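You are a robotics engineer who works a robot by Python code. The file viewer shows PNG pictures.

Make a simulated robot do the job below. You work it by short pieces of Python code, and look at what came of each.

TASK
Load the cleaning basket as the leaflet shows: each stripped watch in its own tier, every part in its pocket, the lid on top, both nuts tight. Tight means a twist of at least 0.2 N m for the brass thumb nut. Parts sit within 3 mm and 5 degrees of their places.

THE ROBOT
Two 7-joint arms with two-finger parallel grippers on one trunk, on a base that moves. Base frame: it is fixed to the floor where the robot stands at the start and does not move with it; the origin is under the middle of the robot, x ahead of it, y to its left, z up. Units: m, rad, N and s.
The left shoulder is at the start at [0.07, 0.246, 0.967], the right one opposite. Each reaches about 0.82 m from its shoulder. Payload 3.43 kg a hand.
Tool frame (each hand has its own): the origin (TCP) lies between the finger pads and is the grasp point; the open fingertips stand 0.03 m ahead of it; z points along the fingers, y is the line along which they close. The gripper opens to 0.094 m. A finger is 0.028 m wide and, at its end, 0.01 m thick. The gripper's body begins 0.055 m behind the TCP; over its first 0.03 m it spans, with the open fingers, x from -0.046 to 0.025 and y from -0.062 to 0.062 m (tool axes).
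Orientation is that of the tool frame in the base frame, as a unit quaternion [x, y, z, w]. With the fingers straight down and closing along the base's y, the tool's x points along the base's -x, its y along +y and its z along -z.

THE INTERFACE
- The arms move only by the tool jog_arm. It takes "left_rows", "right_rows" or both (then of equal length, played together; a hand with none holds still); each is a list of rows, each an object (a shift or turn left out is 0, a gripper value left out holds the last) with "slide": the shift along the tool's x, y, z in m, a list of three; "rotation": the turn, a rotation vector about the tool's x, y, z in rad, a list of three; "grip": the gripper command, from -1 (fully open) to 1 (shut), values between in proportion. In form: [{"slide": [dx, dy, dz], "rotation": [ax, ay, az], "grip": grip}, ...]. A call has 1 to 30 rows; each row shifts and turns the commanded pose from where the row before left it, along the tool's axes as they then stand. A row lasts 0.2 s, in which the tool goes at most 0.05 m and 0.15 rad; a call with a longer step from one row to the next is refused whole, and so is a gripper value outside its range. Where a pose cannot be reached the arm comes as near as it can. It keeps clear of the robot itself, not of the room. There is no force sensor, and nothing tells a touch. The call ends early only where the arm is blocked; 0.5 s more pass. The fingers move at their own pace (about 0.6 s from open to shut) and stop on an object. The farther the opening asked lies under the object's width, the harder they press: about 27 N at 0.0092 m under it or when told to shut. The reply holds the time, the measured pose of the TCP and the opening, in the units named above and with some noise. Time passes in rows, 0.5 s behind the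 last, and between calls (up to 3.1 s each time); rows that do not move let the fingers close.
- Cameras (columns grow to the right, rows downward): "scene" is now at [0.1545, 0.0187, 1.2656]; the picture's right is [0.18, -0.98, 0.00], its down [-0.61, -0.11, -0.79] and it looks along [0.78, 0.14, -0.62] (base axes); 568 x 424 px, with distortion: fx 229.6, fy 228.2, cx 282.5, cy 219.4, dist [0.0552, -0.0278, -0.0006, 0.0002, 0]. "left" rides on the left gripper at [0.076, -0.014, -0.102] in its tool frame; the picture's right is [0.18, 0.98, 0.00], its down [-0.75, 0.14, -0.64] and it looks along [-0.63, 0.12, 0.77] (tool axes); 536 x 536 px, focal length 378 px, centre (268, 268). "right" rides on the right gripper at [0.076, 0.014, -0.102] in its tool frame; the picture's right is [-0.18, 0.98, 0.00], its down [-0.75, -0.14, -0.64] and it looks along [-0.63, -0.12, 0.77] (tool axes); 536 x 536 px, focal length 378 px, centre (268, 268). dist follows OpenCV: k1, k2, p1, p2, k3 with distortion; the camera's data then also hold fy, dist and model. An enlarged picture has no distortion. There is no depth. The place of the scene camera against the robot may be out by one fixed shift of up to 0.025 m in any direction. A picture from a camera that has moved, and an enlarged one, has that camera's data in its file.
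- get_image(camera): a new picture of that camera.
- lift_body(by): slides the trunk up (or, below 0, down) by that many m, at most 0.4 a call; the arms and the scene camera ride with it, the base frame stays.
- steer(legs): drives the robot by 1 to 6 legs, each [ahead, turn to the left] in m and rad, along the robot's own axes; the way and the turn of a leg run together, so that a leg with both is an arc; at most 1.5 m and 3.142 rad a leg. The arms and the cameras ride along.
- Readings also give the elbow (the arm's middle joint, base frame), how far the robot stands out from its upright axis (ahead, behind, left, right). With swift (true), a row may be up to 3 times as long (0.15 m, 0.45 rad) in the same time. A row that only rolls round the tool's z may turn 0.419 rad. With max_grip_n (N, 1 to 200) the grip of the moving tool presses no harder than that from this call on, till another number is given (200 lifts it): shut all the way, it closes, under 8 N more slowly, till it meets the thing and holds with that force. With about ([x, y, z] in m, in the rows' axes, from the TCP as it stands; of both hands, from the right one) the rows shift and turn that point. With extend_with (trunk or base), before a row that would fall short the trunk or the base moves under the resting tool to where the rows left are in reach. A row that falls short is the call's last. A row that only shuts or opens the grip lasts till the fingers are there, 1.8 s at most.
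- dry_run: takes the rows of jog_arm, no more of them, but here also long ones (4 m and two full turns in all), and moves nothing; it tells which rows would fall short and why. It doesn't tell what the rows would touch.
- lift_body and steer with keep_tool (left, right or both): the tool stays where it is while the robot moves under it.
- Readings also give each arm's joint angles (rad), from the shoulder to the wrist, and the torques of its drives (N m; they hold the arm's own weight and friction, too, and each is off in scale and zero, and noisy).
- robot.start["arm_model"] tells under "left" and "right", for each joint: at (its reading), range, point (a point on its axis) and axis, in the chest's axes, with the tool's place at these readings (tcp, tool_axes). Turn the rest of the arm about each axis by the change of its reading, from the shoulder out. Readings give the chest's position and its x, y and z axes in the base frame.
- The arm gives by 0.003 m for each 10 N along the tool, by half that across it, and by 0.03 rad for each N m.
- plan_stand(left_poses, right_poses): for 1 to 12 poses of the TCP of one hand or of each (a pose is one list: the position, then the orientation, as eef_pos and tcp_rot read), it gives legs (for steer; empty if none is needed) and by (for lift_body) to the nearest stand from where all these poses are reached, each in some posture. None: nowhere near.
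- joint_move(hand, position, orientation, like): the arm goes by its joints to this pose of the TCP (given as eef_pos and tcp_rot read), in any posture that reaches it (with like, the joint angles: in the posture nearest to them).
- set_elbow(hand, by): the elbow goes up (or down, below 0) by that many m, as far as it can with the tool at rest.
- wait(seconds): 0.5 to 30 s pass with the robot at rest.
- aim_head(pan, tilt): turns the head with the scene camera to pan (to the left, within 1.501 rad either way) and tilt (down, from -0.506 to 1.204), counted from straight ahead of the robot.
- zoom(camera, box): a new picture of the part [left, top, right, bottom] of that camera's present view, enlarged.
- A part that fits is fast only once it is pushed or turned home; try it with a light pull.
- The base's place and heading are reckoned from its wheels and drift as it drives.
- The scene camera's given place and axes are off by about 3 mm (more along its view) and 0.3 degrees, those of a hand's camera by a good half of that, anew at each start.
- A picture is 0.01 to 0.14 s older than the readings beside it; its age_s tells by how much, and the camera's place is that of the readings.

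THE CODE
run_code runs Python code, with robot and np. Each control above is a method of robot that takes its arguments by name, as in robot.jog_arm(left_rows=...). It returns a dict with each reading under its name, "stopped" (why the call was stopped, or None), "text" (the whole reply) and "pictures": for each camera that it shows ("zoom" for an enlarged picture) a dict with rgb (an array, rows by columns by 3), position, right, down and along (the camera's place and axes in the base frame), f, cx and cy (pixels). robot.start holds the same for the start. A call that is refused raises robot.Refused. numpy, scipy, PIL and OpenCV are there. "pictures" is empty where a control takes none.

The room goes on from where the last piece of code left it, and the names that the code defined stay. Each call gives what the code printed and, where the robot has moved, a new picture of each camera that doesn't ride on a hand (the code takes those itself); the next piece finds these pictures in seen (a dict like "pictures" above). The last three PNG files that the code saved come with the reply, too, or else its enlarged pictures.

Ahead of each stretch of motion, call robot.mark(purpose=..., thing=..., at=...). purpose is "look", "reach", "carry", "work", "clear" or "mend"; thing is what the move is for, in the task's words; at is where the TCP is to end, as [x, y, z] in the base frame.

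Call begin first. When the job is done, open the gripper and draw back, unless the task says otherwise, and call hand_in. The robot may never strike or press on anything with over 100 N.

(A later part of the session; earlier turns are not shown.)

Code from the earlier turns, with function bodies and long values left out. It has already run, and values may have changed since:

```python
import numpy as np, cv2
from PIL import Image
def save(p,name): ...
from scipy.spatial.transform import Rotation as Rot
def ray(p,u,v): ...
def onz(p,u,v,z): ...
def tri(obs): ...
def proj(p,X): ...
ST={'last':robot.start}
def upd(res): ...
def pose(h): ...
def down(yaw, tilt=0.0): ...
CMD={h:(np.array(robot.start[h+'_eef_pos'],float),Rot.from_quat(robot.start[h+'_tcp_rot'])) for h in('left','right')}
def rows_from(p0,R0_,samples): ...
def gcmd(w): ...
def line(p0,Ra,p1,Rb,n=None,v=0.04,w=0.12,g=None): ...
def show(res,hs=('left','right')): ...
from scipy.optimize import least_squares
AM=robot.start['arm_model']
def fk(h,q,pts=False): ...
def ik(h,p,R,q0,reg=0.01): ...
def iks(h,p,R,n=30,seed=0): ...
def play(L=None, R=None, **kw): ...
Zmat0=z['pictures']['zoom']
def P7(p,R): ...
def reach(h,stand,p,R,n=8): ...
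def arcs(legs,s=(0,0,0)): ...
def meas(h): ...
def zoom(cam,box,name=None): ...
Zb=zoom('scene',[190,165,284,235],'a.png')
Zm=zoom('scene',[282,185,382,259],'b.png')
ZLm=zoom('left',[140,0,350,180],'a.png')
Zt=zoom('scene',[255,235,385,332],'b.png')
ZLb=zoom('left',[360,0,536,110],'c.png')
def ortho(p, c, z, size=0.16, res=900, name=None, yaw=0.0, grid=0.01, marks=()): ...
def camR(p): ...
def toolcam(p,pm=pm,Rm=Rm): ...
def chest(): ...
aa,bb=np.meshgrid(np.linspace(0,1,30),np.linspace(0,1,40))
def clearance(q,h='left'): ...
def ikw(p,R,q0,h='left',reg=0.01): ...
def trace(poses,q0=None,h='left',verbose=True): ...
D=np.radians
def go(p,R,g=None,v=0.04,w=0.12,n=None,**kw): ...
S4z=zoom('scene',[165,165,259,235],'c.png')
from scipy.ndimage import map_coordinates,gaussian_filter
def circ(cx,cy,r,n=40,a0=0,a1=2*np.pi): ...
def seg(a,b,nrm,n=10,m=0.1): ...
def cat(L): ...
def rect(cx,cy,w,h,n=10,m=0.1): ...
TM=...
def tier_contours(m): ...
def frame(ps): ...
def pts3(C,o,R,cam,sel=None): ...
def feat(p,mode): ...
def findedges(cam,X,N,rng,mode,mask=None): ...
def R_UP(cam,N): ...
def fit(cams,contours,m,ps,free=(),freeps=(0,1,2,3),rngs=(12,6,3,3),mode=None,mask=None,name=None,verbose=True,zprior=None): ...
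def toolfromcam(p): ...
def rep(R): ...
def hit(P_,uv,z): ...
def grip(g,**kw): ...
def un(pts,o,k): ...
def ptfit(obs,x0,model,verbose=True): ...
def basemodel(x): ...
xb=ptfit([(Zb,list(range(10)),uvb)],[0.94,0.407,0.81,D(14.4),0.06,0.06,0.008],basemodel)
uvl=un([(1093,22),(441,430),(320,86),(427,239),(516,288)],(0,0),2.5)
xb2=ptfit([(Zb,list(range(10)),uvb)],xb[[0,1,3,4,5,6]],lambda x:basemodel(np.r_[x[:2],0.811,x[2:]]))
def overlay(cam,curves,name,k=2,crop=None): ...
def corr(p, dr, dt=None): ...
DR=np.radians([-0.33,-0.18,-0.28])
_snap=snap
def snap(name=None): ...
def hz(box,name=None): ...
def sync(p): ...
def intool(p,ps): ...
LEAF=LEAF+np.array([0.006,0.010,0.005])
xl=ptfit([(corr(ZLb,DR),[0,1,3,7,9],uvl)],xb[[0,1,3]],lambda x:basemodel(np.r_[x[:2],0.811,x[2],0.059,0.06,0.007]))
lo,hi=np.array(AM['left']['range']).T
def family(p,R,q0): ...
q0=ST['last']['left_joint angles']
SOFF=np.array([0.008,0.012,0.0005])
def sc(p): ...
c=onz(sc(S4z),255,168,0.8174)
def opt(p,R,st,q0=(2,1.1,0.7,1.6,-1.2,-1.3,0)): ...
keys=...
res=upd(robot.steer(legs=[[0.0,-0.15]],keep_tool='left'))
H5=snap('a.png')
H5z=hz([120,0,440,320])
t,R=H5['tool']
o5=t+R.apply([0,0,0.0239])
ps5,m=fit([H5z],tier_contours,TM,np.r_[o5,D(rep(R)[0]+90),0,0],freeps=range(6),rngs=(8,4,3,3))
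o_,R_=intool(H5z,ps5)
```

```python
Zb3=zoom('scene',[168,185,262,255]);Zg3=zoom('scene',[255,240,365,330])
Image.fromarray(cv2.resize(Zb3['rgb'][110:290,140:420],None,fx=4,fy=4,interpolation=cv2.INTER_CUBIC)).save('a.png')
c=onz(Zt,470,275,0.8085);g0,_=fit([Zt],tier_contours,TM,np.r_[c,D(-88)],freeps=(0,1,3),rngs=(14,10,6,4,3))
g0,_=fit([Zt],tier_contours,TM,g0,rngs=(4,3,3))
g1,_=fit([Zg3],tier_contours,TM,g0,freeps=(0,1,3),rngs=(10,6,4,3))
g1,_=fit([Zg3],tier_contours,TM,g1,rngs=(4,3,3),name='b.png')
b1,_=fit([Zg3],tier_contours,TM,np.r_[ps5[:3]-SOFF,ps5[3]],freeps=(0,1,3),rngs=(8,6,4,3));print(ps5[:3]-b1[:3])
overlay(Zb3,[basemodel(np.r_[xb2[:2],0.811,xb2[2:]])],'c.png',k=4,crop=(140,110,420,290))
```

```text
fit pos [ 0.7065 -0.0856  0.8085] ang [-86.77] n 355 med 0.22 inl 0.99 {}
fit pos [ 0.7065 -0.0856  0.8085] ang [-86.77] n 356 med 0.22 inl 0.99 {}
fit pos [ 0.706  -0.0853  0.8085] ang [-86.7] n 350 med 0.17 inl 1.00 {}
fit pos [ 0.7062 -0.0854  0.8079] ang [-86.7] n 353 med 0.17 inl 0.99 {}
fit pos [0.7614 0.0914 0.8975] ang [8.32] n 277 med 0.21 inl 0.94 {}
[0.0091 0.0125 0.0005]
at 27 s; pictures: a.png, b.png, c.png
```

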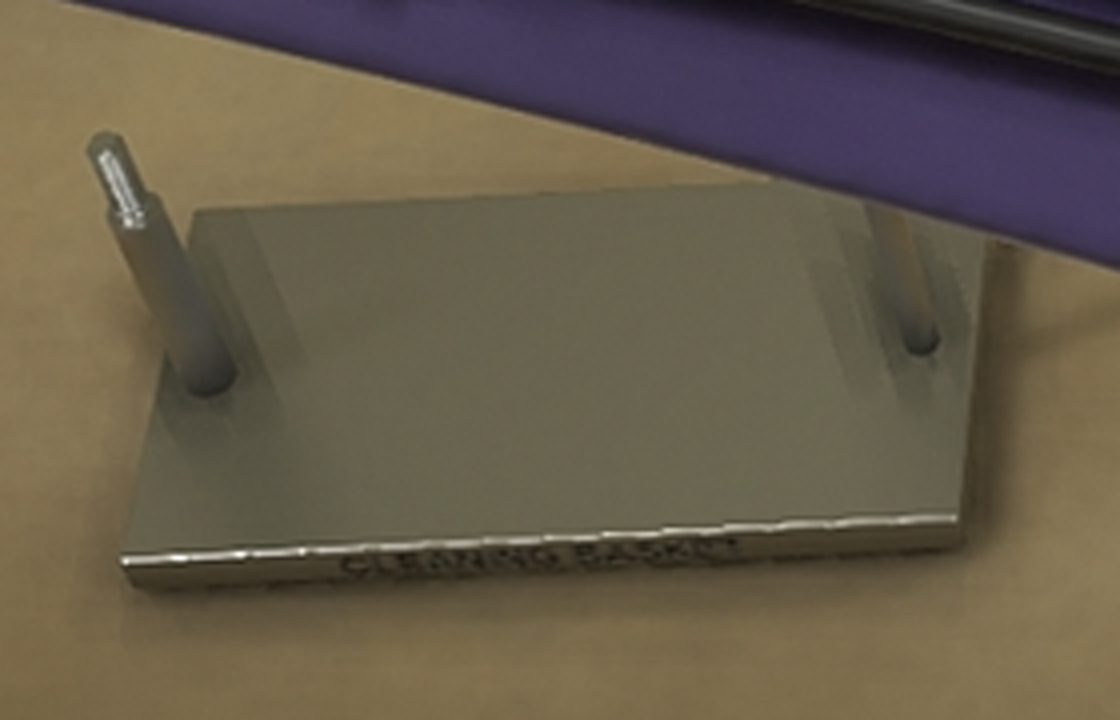

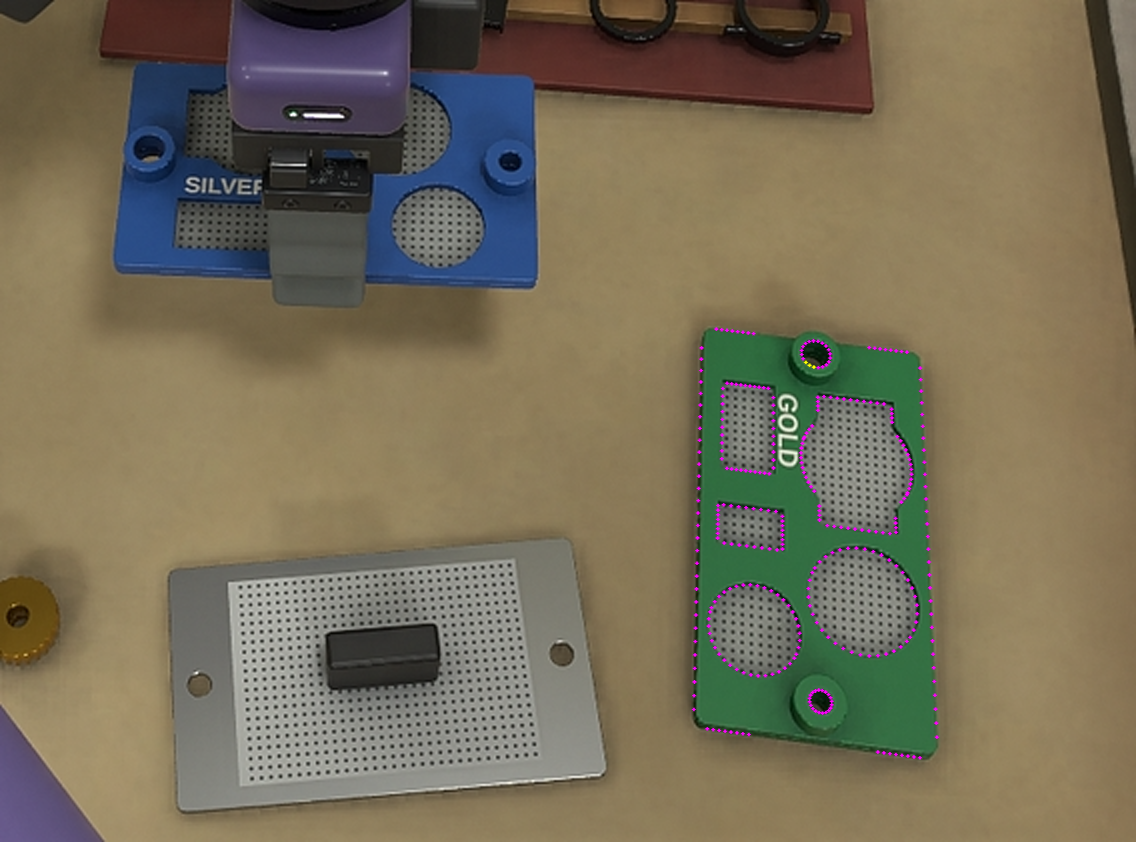

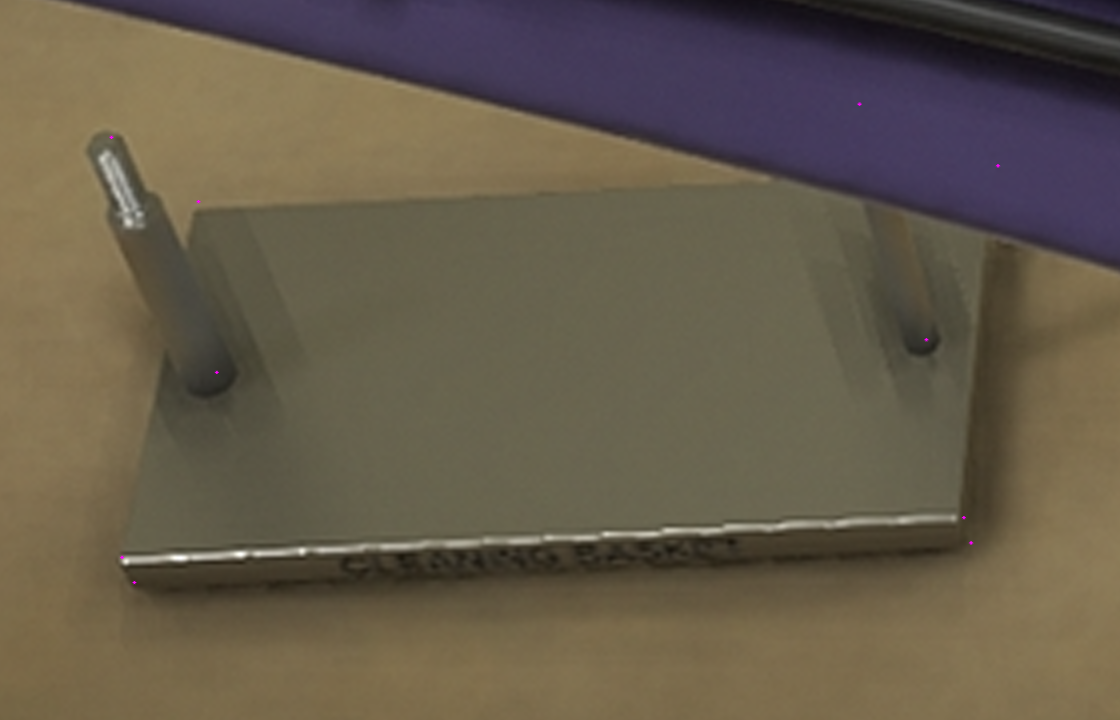

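```python
sync(H5)
def spline(P,Rs,n,g=None):
    # smooth path through points P (first = start), orientation slerped along the way
    from scipy.interpolate import PchipInterpolator
    P=np.array(P,float);d=np.r_[0,np.cumsum(np.linalg.norm(np.diff(P,axis=0),axis=1))];f=PchipInterpolator(d/d[-1],P)
    t=np.arange(1,n+1)/n;s=t-0.5*np.sin(2*np.pi*t)/(2*np.pi);rv=(Rs[0].inv()*Rs[1]).as_rotvec()
    return [(f(k),Rs[0]*Rot.from_rotvec(rv*k),g) for k in s]
def after(res):
    show(res,('left',));d,el=clearance(np.array(res['left_joint angles']));print(' torq',res['left_joint torques'],'elbow',res['left_elbow'],'leaflet clear',d.round(2))
def go(p,R,g=None,v=0.04,w=0.12,n=None,**kw):
    res=play(line(*CMD['left'],np.array(p,float),R,n=n,v=v,w=w,g=g),**kw);after(res);return res
S=spline([CMD['left'][0],[0.87,0.25,0.93],[0.9415,0.4165,0.914]],[CMD['left'][1],down(D(-75.65))],13)
print(robot.dry_run(left_rows=rows_from(*CMD['left'],S))['text'])
after(play(S))
H6=snap('a.png');print(H6['tool'][0],rep(H6['tool'][1]))
H6h=hz([255,0,355,100],'b.png')
Zb4=zoom('scene',[168,175,262,245],'c.png')
```

```text
every row is in reach
t 29.8 stopped None
left [0.9435, 0.4159, 0.9133] ypr [-75.78   0.2   -0.3 ] w 0.0757 q [2.138, 1.92, 0.801, 1.372, -1.25, -1.567, -0.656]
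 torq [3.4, -10.8, 9.54, 1.02, 0.1, 0.04, -0.05] elbow [0.622, 0.45, 1.1914] leaflet clear [0.23 0.16 0.09 0.09 0.22 0.19]
[0.942  0.4146 0.913 ] [-75.67   0.03  -0.12]
at 30 s; pictures: scene, a.png, b.png, c.png
```

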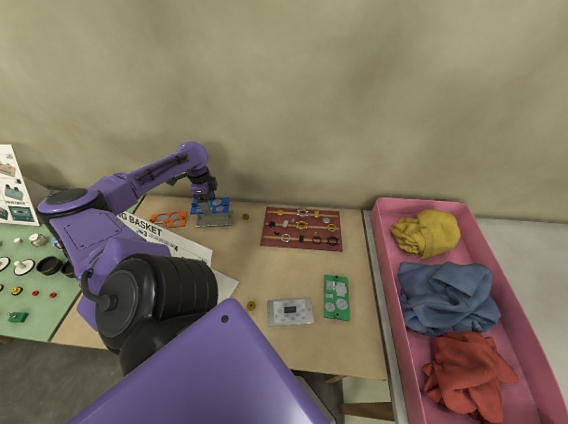

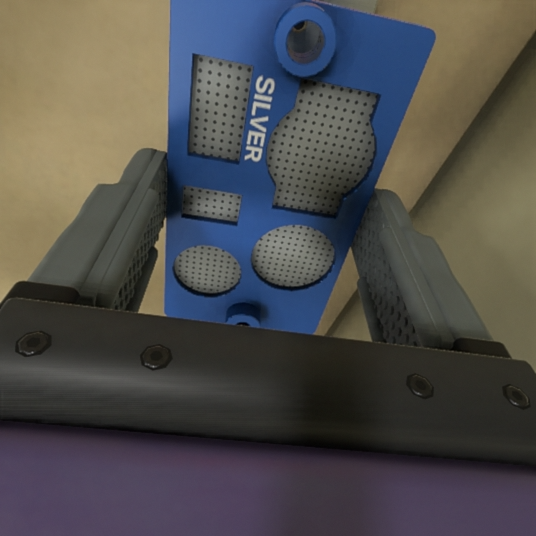

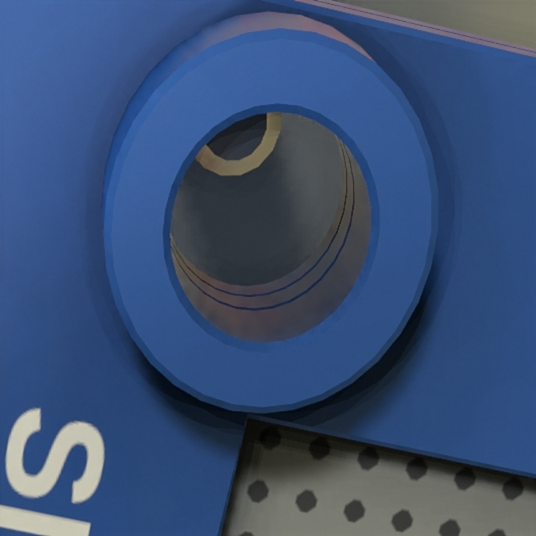

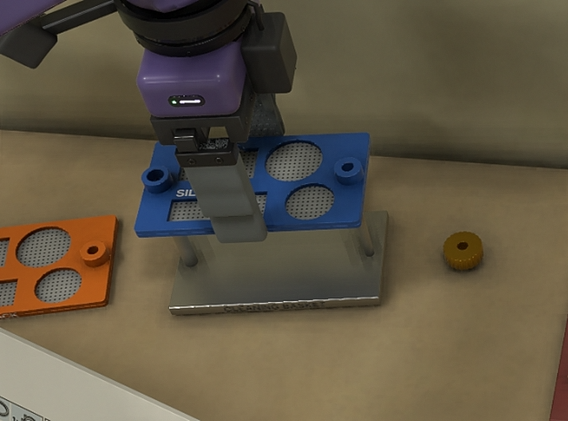

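```python
res=upd(robot.set_elbow(hand='left',by=0.13));after(res)
H7=snap();print(H7['tool'][0],rep(H7['tool'][1]))
H7h=hz([255,0,355,100],'a.png')
Zb5=zoom('scene',[168,175,262,245],'b.png')
```

```text
t 33.2 stopped None
left [0.9437, 0.4159, 0.9133] ypr [-75.62   0.2   -0.3 ] w 0.0757 q [-0.04, 1.873, 2.271, 1.368, -0.668, -0.963, -1.005]
 torq [4.44, 19.91, 5.91, -6.32, 0.01, -0.09, 0.01] elbow [0.6871, 0.4051, 1.3152] leaflet clear [0.25 0.24 0.2  0.18 0.22 0.19]
[0.9422 0.4146 0.913 ] [-75.66  -0.01  -0.1 ]
at 33 s; pictures: scene, a.png, b.png
```

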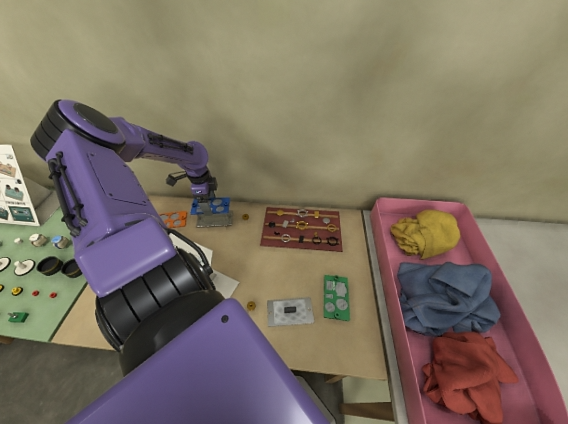

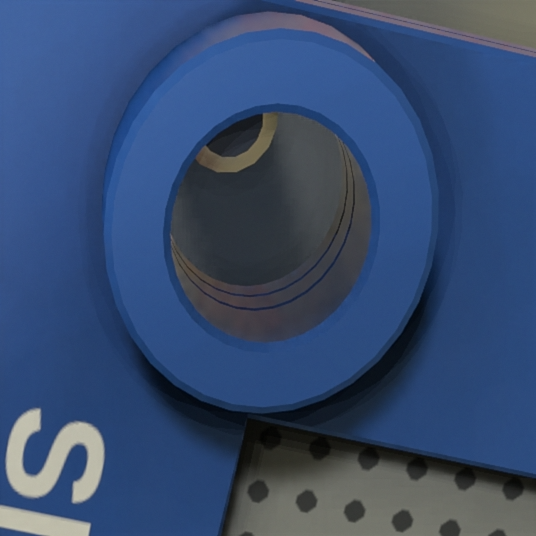

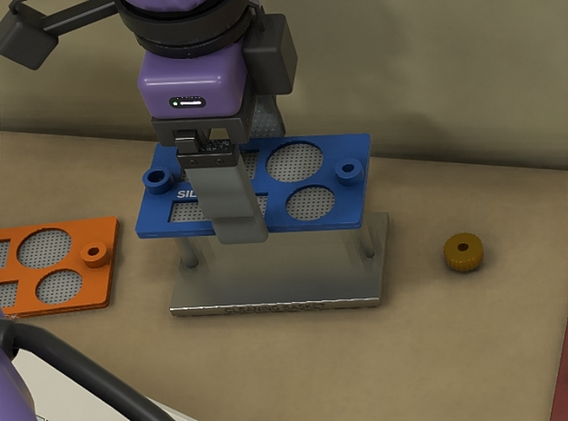

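```python
def circfit(cam,uvs,z):
    P=np.array([onz(cam,*uv,z) for uv in uvs])[:,:2]
    A=np.c_[2*P,np.ones(len(P))];s=np.linalg.lstsq(A,(P**2).sum(1),rcond=None)[0];return s[:2],np.sqrt(s[2]+s[:2]@s[:2])
def tip_contours(m): return [circ(0,0,m['r1'],30)+(0,0,0),circ(0,0,m['r2'],30)+(-m['c'],-m['c'],0)]
print(circfit(H7h,[(205,145),(215,154),(230,157),(248,151),(260,138),(264,120),(263,113)],0.871))
print(circfit(H7h,[(197,158),(212,170),(232,172),(252,165),(268,150),(277,128),(277,113)],0.8702))
H7z=hz([120,0,440,320]);t,R=H7['tool']
ps7,m=fit([H7z],tier_contours,TM,np.r_[t+R.apply([0,0,0.024]),D(rep(R)[0]+90),0,0],freeps=range(6),rngs=(8,4,3,3))
o,Ro=frame(ps7);print('holes',o+Ro@[-.059,0,0],o+Ro@[.059,0,0])
a=D(np.arange(0,360,10));
def ring(c,r,z): return np.c_[c[0]+r*np.cos(a),c[1]+r*np.sin(a),np.full(len(a),z)]
def ringT(ps,x,r,z):
    o,Ro=frame(ps);aa_=D(np.arange(0,360,10));return np.c_[x+r*np.cos(aa_),r*np.sin(aa_),np.full(36,z)]/1000@Ro.T+o
overlay(H7h,[ringT(ps7,-59,5,8.4),ringT(ps7,-59,8,8.4),ringT(ps7,-59,5,-5.2)],'a.png')
BM=dict(L=136.,W=76.,th=7.)
def base_contours(m):
    L,W=m['L']/2,m['W']/2
    return [cat([seg((-L,-W),(L,-W),(0,-1),30,.04),seg((L,-W),(L,W),(1,0),14,.06),seg((-L,-W),(-L,-10),(-1,0),8,.1),seg((L-10,W),(L,W),(0,1),3,.2)])+(0,-m['th'],1)]
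b1,_=fit([Zb5],tier_contours,TM,np.r_[ps7[:3]-SOFF,ps7[3]],freeps=(0,1,3),rngs=(8,6,4,3));print(ps7[:3]-b1[:3],np.degrees(ps7[3]-b1[3]))
Image.fromarray(cv2.resize(Zb5['rgb'][170:330,140:420],None,fx=4,fy=4,interpolation=cv2.INTER_CUBIC)).save('b.png')
```

```text
(array([0.9264, 0.4729]), np.float64(0.001979657193162612))
(array([0.9264, 0.4728]), np.float64(0.002844268908925768))
fit pos [0.942  0.4144 0.8888] ang [14.38  0.09 -0.16] n 313 med 0.29 inl 0.84 {}
holes [0.9273 0.4716 0.8887] [0.9566 0.3573 0.889 ]
fit pos [0.9329 0.4026 0.8883] ang [14.13] n 271 med 0.26 inl 0.94 {}
[0.0091 0.0118 0.0005] 0.24354875972518059
at 33 s; pictures: a.png, b.png
```

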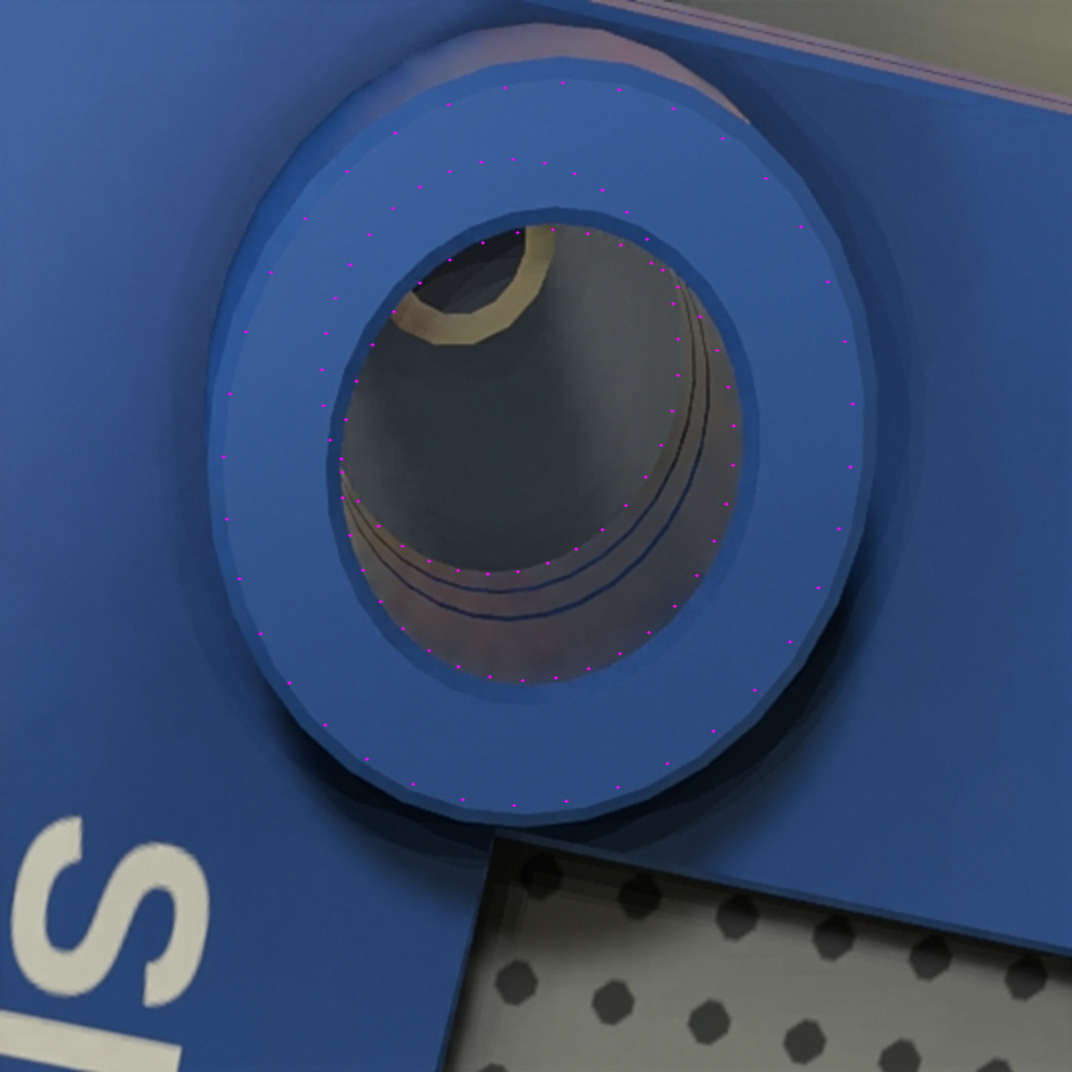

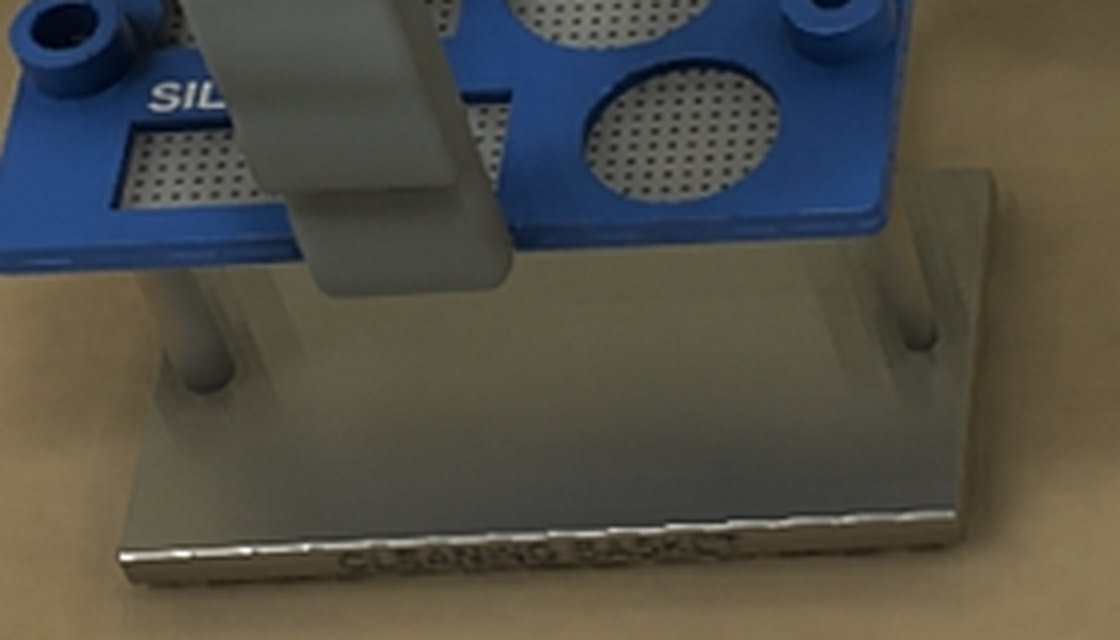

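```python
def ridge_angle(cam,a,b,z):
    I=gaussian_filter(cam['rgb'].astype(float).sum(2),0.6);P=[]
    for t in np.linspace(0.03,0.97,80):
        u=np.array(a)+t*(np.array(b)-np.array(a));vs=u[1]+np.arange(-2.5,2.51,0.1);pr=map_coordinates(I,[vs,np.full(len(vs),u[0])],order=3);w=np.clip(pr-(pr.max()+pr.min())/2,0,None);P.append(onz(cam,u[0],(vs*w).sum()/w.sum(),z))
    P=np.array(P);k=np.polyfit(P[:,1],P[:,0],1);return -np.degrees(np.arctan(k[0]))
A,B=un([(120,556),(955,515)],(140,170),4);print(ridge_angle(Zb5,A,B,0.810))
A,B=un([(122,561),(955,518)],(140,110),4);print(ridge_angle(Zb3,A,B,0.810))
A,B=un([(63,543),(934,600)],(160,100),4);print(ridge_angle(Zb,A,B,0.810))
uv5=un([(994,171),(118,556),(958,515),(131,584),(964,541),(208,374),(921,338)],(140,170),4)
x5=ptfit([(Zb5,[1,2,3,4,5,6,7],uv5)],[0.9325,0.404,D(14.3)],lambda x:basemodel(np.r_[x[:2],0.8105,x[2],0.059,0.06,0.007]));print(np.degrees(x5[2]),x5[:2]-b1[:2])
```

```text
14.54170779754015
14.621134528543019
14.59712138671403
[0.9329 0.4043 0.2492] res [-0.3 -1.5 -0.5  0.4  0.2  0.6 -0.6 -0.2  0.5  0.5  0.5 -0.4  0.3  0.3]
14.278957424096495 [-0.      0.0017]
at 33 s; pictures: none, as the robot has not moved
```

```python
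sync(H7);t,R=H7['tool']
go(t+[-0.0006,0.0014,-0.0105],down(D(rep(R)[0]+0.3)),n=3)
H8=snap();print(H8['tool'][0],rep(H8['tool'][1]))
H8h=hz([255,0,355,100]);H8z=hz([120,0,440,320]);t,R=H8['tool']
ps8,m=fit([H8z],tier_contours,TM,np.r_[t+R.apply([0,0,0.024]),D(rep(R)[0]+90),0,0],freeps=range(6),rngs=(8,4,3,3))
o,Ro=frame(ps8);print('holes',o+Ro@[-.059,0,0],o+Ro@[.059,0,0])
hc=o+Ro@[-.059,0,0]
overlay(H8h,[ringT(ps8,-59,5,8.4),ring(hc,0.002,0.871),ring(hc,0.0029,0.8702)],'a.png')
Zb6=zoom('scene',[168,175,262,245],'b.png')
b1,_=fit([Zb6],tier_contours,TM,np.r_[ps8[:3]-SOFF,ps8[3]],freeps=(0,1,3),rngs=(8,6,4,3))
```

```text
t 34.3 stopped None
left [0.9423, 0.4183, 0.9024] ypr [-75.3    0.04  -0.32] w 0.0757 q [-0.044, 1.847, 2.269, 1.354, -0.686, -0.951, -1.0]
 torq [4.31, 19.12, 6.5, -6.19, -0.03, -0.11, 0.03] elbow [0.6872, 0.4051, 1.3086] leaflet clear [0.25 0.24 0.19 0.17 0.22 0.19]
[0.9399 0.4163 0.9022] [-75.2    0.09  -0.17]
fit pos [0.9397 0.4162 0.878 ] ang [14.84  0.01 -0.07] n 313 med 0.30 inl 0.85 {}
holes [0.9245 0.4732 0.878 ] [0.9548 0.3591 0.8781]
fit pos [0.9315 0.4049 0.8775] ang [14.62] n 271 med 0.23 inl 0.94 {}
at 34 s; pictures: scene, a.png, b.png
```

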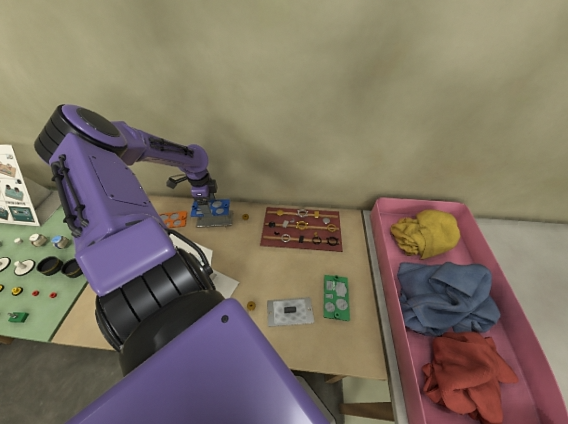

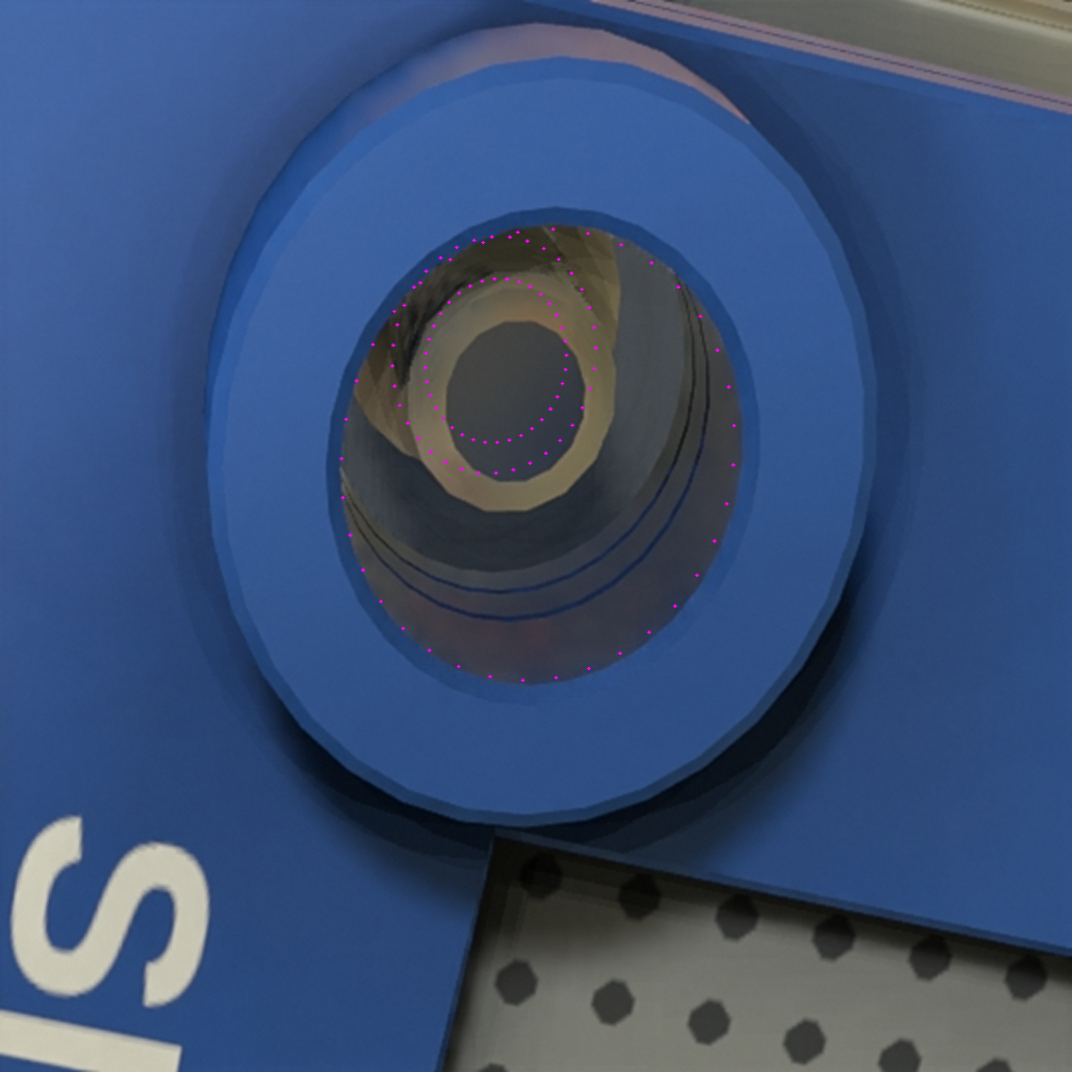

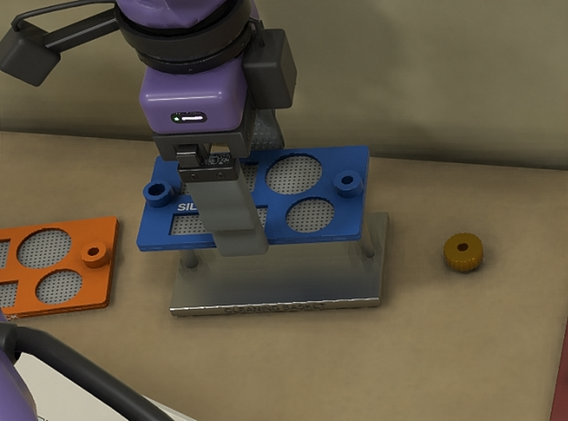

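```python
tip=onz(H8h,257.3,200.3,0.871);d=tip-hc;print(d)
sync(H8);t,R=H8['tool']
t1=t+[d[0]*0.9,d[1]*0.9,-0.001];R1=down(D(rep(R)[0]-0.12))
after(play([(t1,R1,None),(t1+[0,0,-0.002],R1,None),(t1+[0,0,-0.005],R1,None)]))
def tiercheck(name='a.png',zt=0.871):
    H=snap();print('tool',H['tool'][0],rep(H['tool'][1]));t,R=H['tool']
    Hh=hz([255,0,355,100]);Hz=hz([120,0,440,320])
    ps,m=fit([Hz],tier_contours,TM,np.r_[t+R.apply([0,0,0.024]),D(rep(R)[0]+90),0,0],freeps=range(6),rngs=(8,4,3,3))
    o_,R_=intool(Hz,ps);print('in tool',o_,R_.as_euler('xyz',degrees=True))
    o,Ro=frame(ps);hc=o+Ro@[-.059,0,0]
    overlay(Hh,[ringT(ps,-59,5,8.4),ring(hc,0.002,zt),ring(hc,0.0029,zt-0.0008)],name)
    return H,Hh,ps,hc
H9,H9h,ps9,hc=tiercheck()
Zb6=zoom('scene',[168,175,262,245],'b.png')
```

```text
[ 0.001  -0.0006 -0.007 ]
t 35.4 stopped None
left [0.943, 0.4169, 0.8968] ypr [-75.78   0.12   0.34] w 0.0757 q [-0.045, 1.829, 2.274, 1.347, -0.71, -0.939, -1.004]
 torq [4.12, 19.05, 6.19, -6.08, -0.03, 0.06, 0.03] elbow [0.6854, 0.4083, 1.3029] leaflet clear [0.24 0.23 0.18 0.16 0.22 0.19]
tool [0.9422 0.4173 0.896 ] [-75.71  -0.02   0.33]
fit pos [0.9422 0.4172 0.8719] ang [14.32  0.5  -0.16] n 313 med 0.30 inl 0.84 {}
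in tool [-0.0001 -0.0002  0.0241] [-179.8347    0.1442  179.967 ]
at 35 s; pictures: scene, a.png, b.png
```

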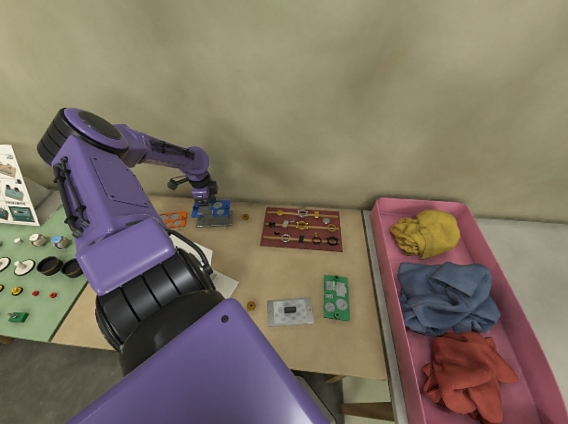

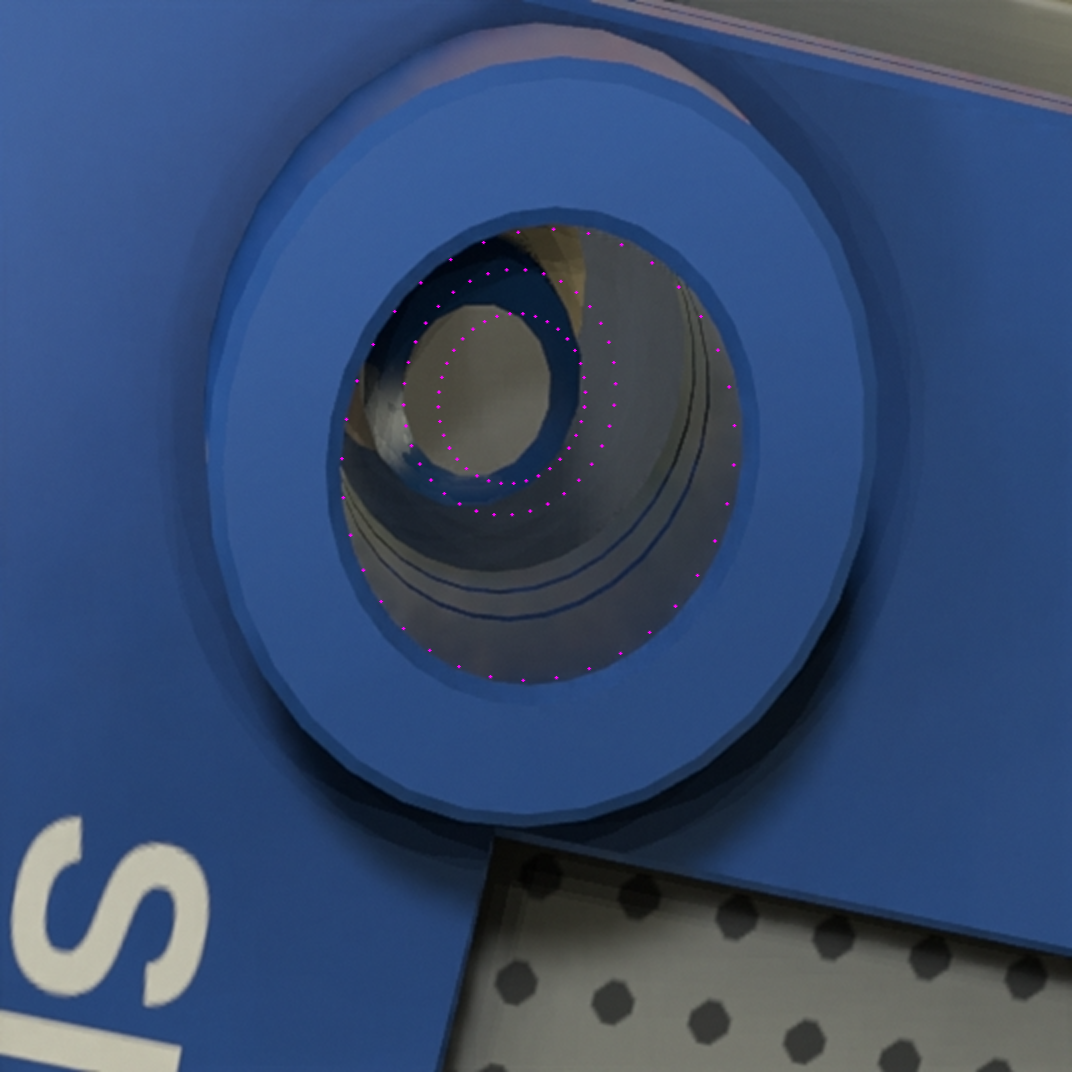

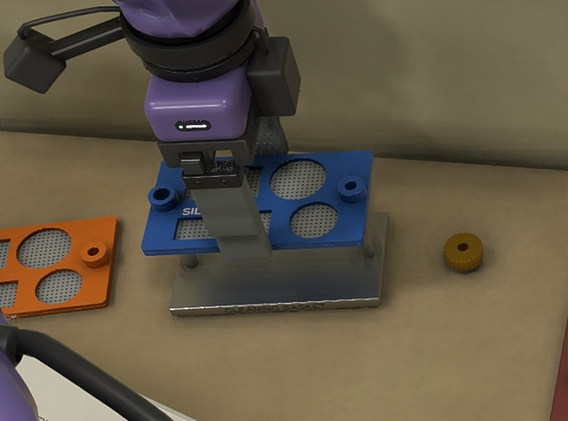

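```python
tip=onz(H9h,238.5,194.7,0.871);d=tip-hc;print(d)
sync(H9);t,R=H9['tool']
t1=t+[d[0]*0.7,d[1]*0.7,-0.004];R1=R
after(play([(t1,R1,None)]+[(t1+[0,0,-z],R1,None) for z in(0.005,0.010,0.014,0.018)]))
H9,H9h,ps9,hc=tiercheck()
Zb6=zoom('scene',[168,175,262,245],'b.png')
```

```text
[-0.0009 -0.0002 -0.0007]
t 36.8 stopped None
left [0.9433, 0.4169, 0.876] ypr [-75.78   0.12   0.34] w 0.0757 q [0.021, 1.747, 2.241, 1.304, -0.792, -0.949, -0.974]
 torq [4.18, 19.25, 6.84, -5.54, -0.1, 0.04, -0.02] elbow [0.6874, 0.4137, 1.2813] leaflet clear [0.24 0.22 0.16 0.15 0.22 0.2 ]
tool [0.9413 0.4164 0.8749] [-75.57   0.14   0.22]
fit pos [0.9412 0.4164 0.8508] ang [14.48  0.47 -0.  ] n 312 med 0.31 inl 0.83 {}
in tool [-0.0001 -0.0002  0.0241] [-179.752     0.1376  179.9459]
at 37 s; pictures: scene, a.png, b.png
```

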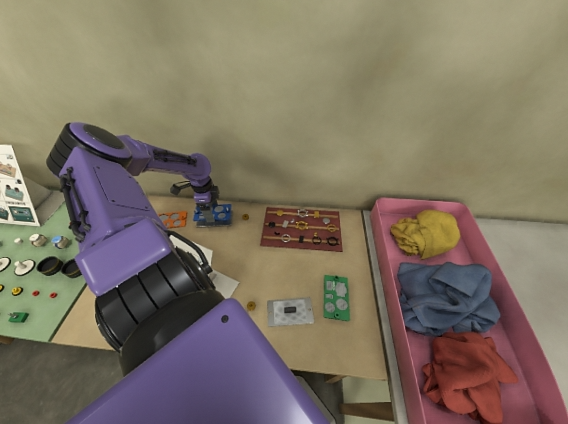

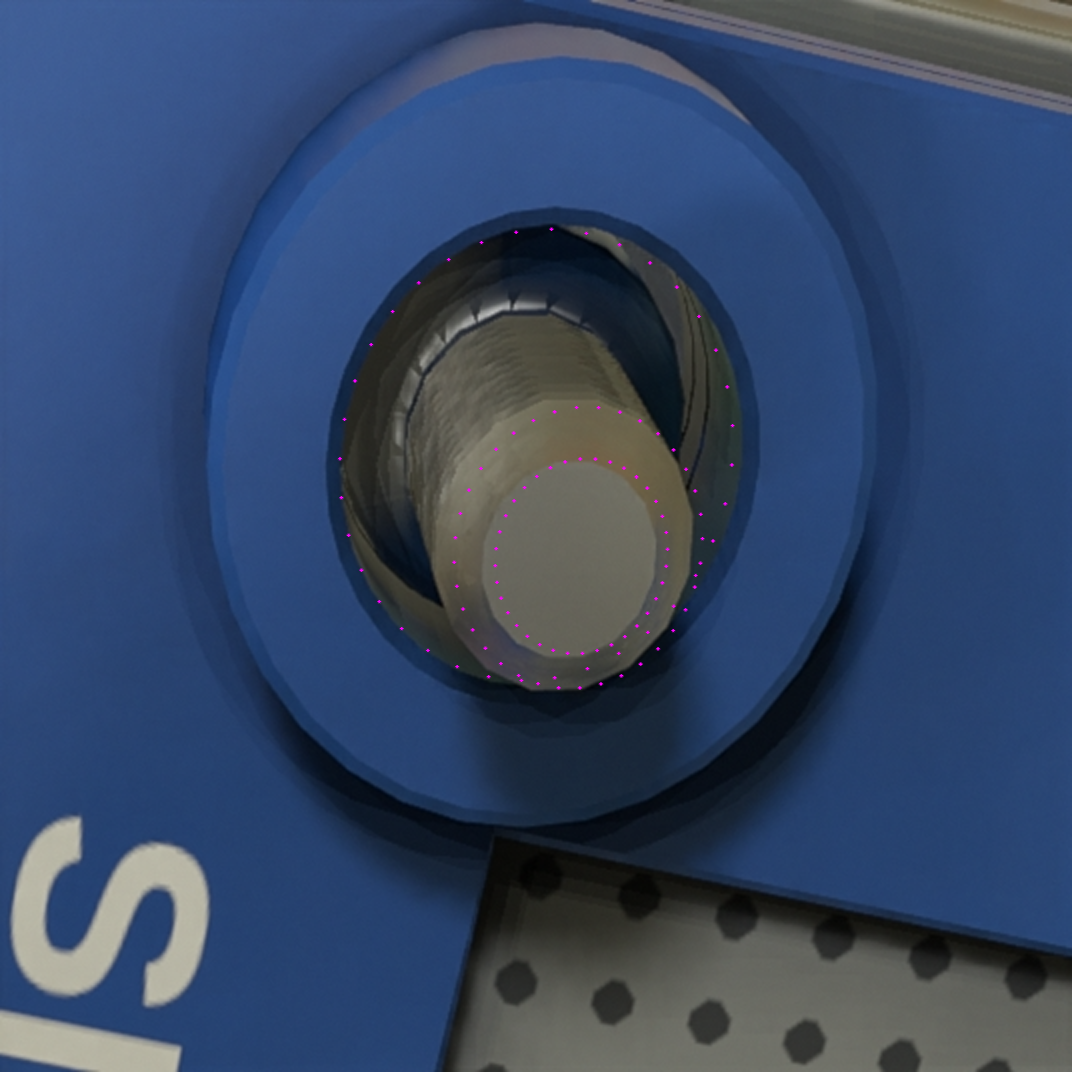

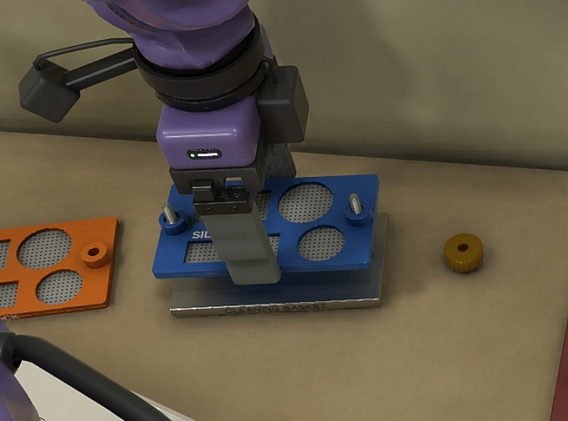

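```python
sync(H9);t,R=H9['tool']
go(t+[-0.0002,0,-0.034],R,n=5)
H10=snap('a.png');t,R=H10['tool'];print(t,rep(R));Hz=hz([120,0,440,320])
ps,m=fit([Hz],tier_contours,TM,np.r_[t+R.apply([0,0,0.024]),D(rep(R)[0]+90),0,0],freeps=range(6),rngs=(8,4,3,3))
o_,R_=intool(Hz,ps);print('in tool',o_,R_.as_euler('xyz',degrees=True))
Zb6=zoom('scene',[168,185,262,255],'b.png')
```

```text
t 38.4 stopped None
left [0.9422, 0.415, 0.8421] ypr [-75.78   0.12   0.34] w 0.0757 q [0.037, 1.635, 2.255, 1.22, -0.871, -0.955, -0.969]
 torq [4.44, 16.9, 5.83, -3.54, -0.02, 0.09, 0.09] elbow [0.6874, 0.4162, 1.2477] leaflet clear [0.23 0.19 0.13 0.13 0.22 0.22]
[0.9417 0.4172 0.8437] [-75.76   0.08   0.2 ]
fit pos [0.9416 0.4172 0.8198] ang [14.28  0.3   0.02] n 303 med 0.28 inl 0.84 {}
in tool [-0.     -0.0002  0.024 ] [-179.9002    0.0645  179.9607]
at 38 s; pictures: scene, a.png, b.png
```

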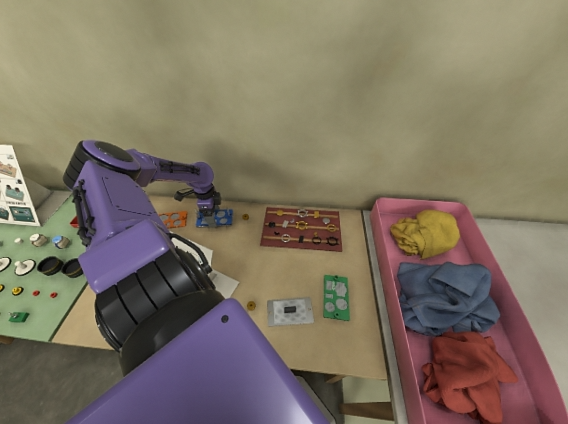

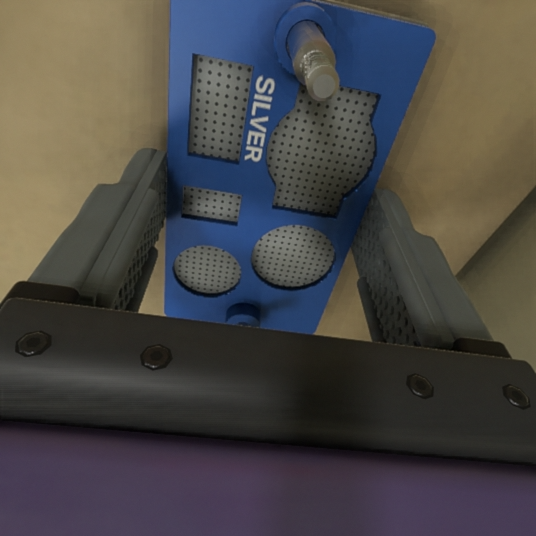

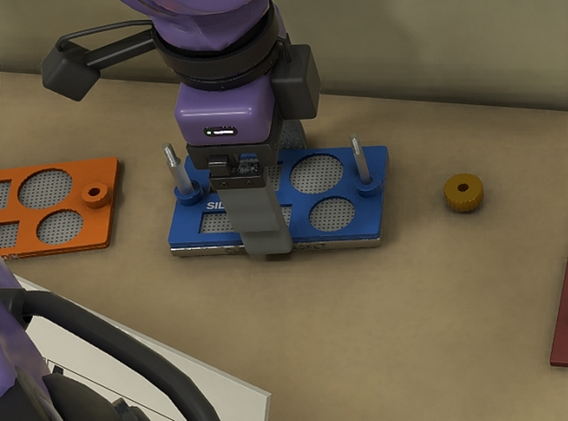

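```python
SOFF=np.array([0.009,0.012,0.0005])
Zm2=sc(zoom('scene',[254,195,348,265]))
c=onz(Zm2,284,200,0.812);print(c)
CM=np.array([0.96,0.06])
ortho(Zm2,CM,0.815,name='a.png',size=0.32,res=1120,grid=0.02)
Zm1=sc(Zm);Zm0=sc(Zmat0)
Image.fromarray(cv2.resize(Zmat0['rgb'][70:250,40:540],None,fx=2.6,fy=2.6,interpolation=cv2.INTER_CUBIC)).save('b.png')
ortho(corr(ZLm,DR),CM,0.815,name='c.png',size=0.32,res=1120,grid=0.02);
```

```text
[0.9554 0.0717 0.812 ]
at 38 s; pictures: a.png, b.png, c.png
```

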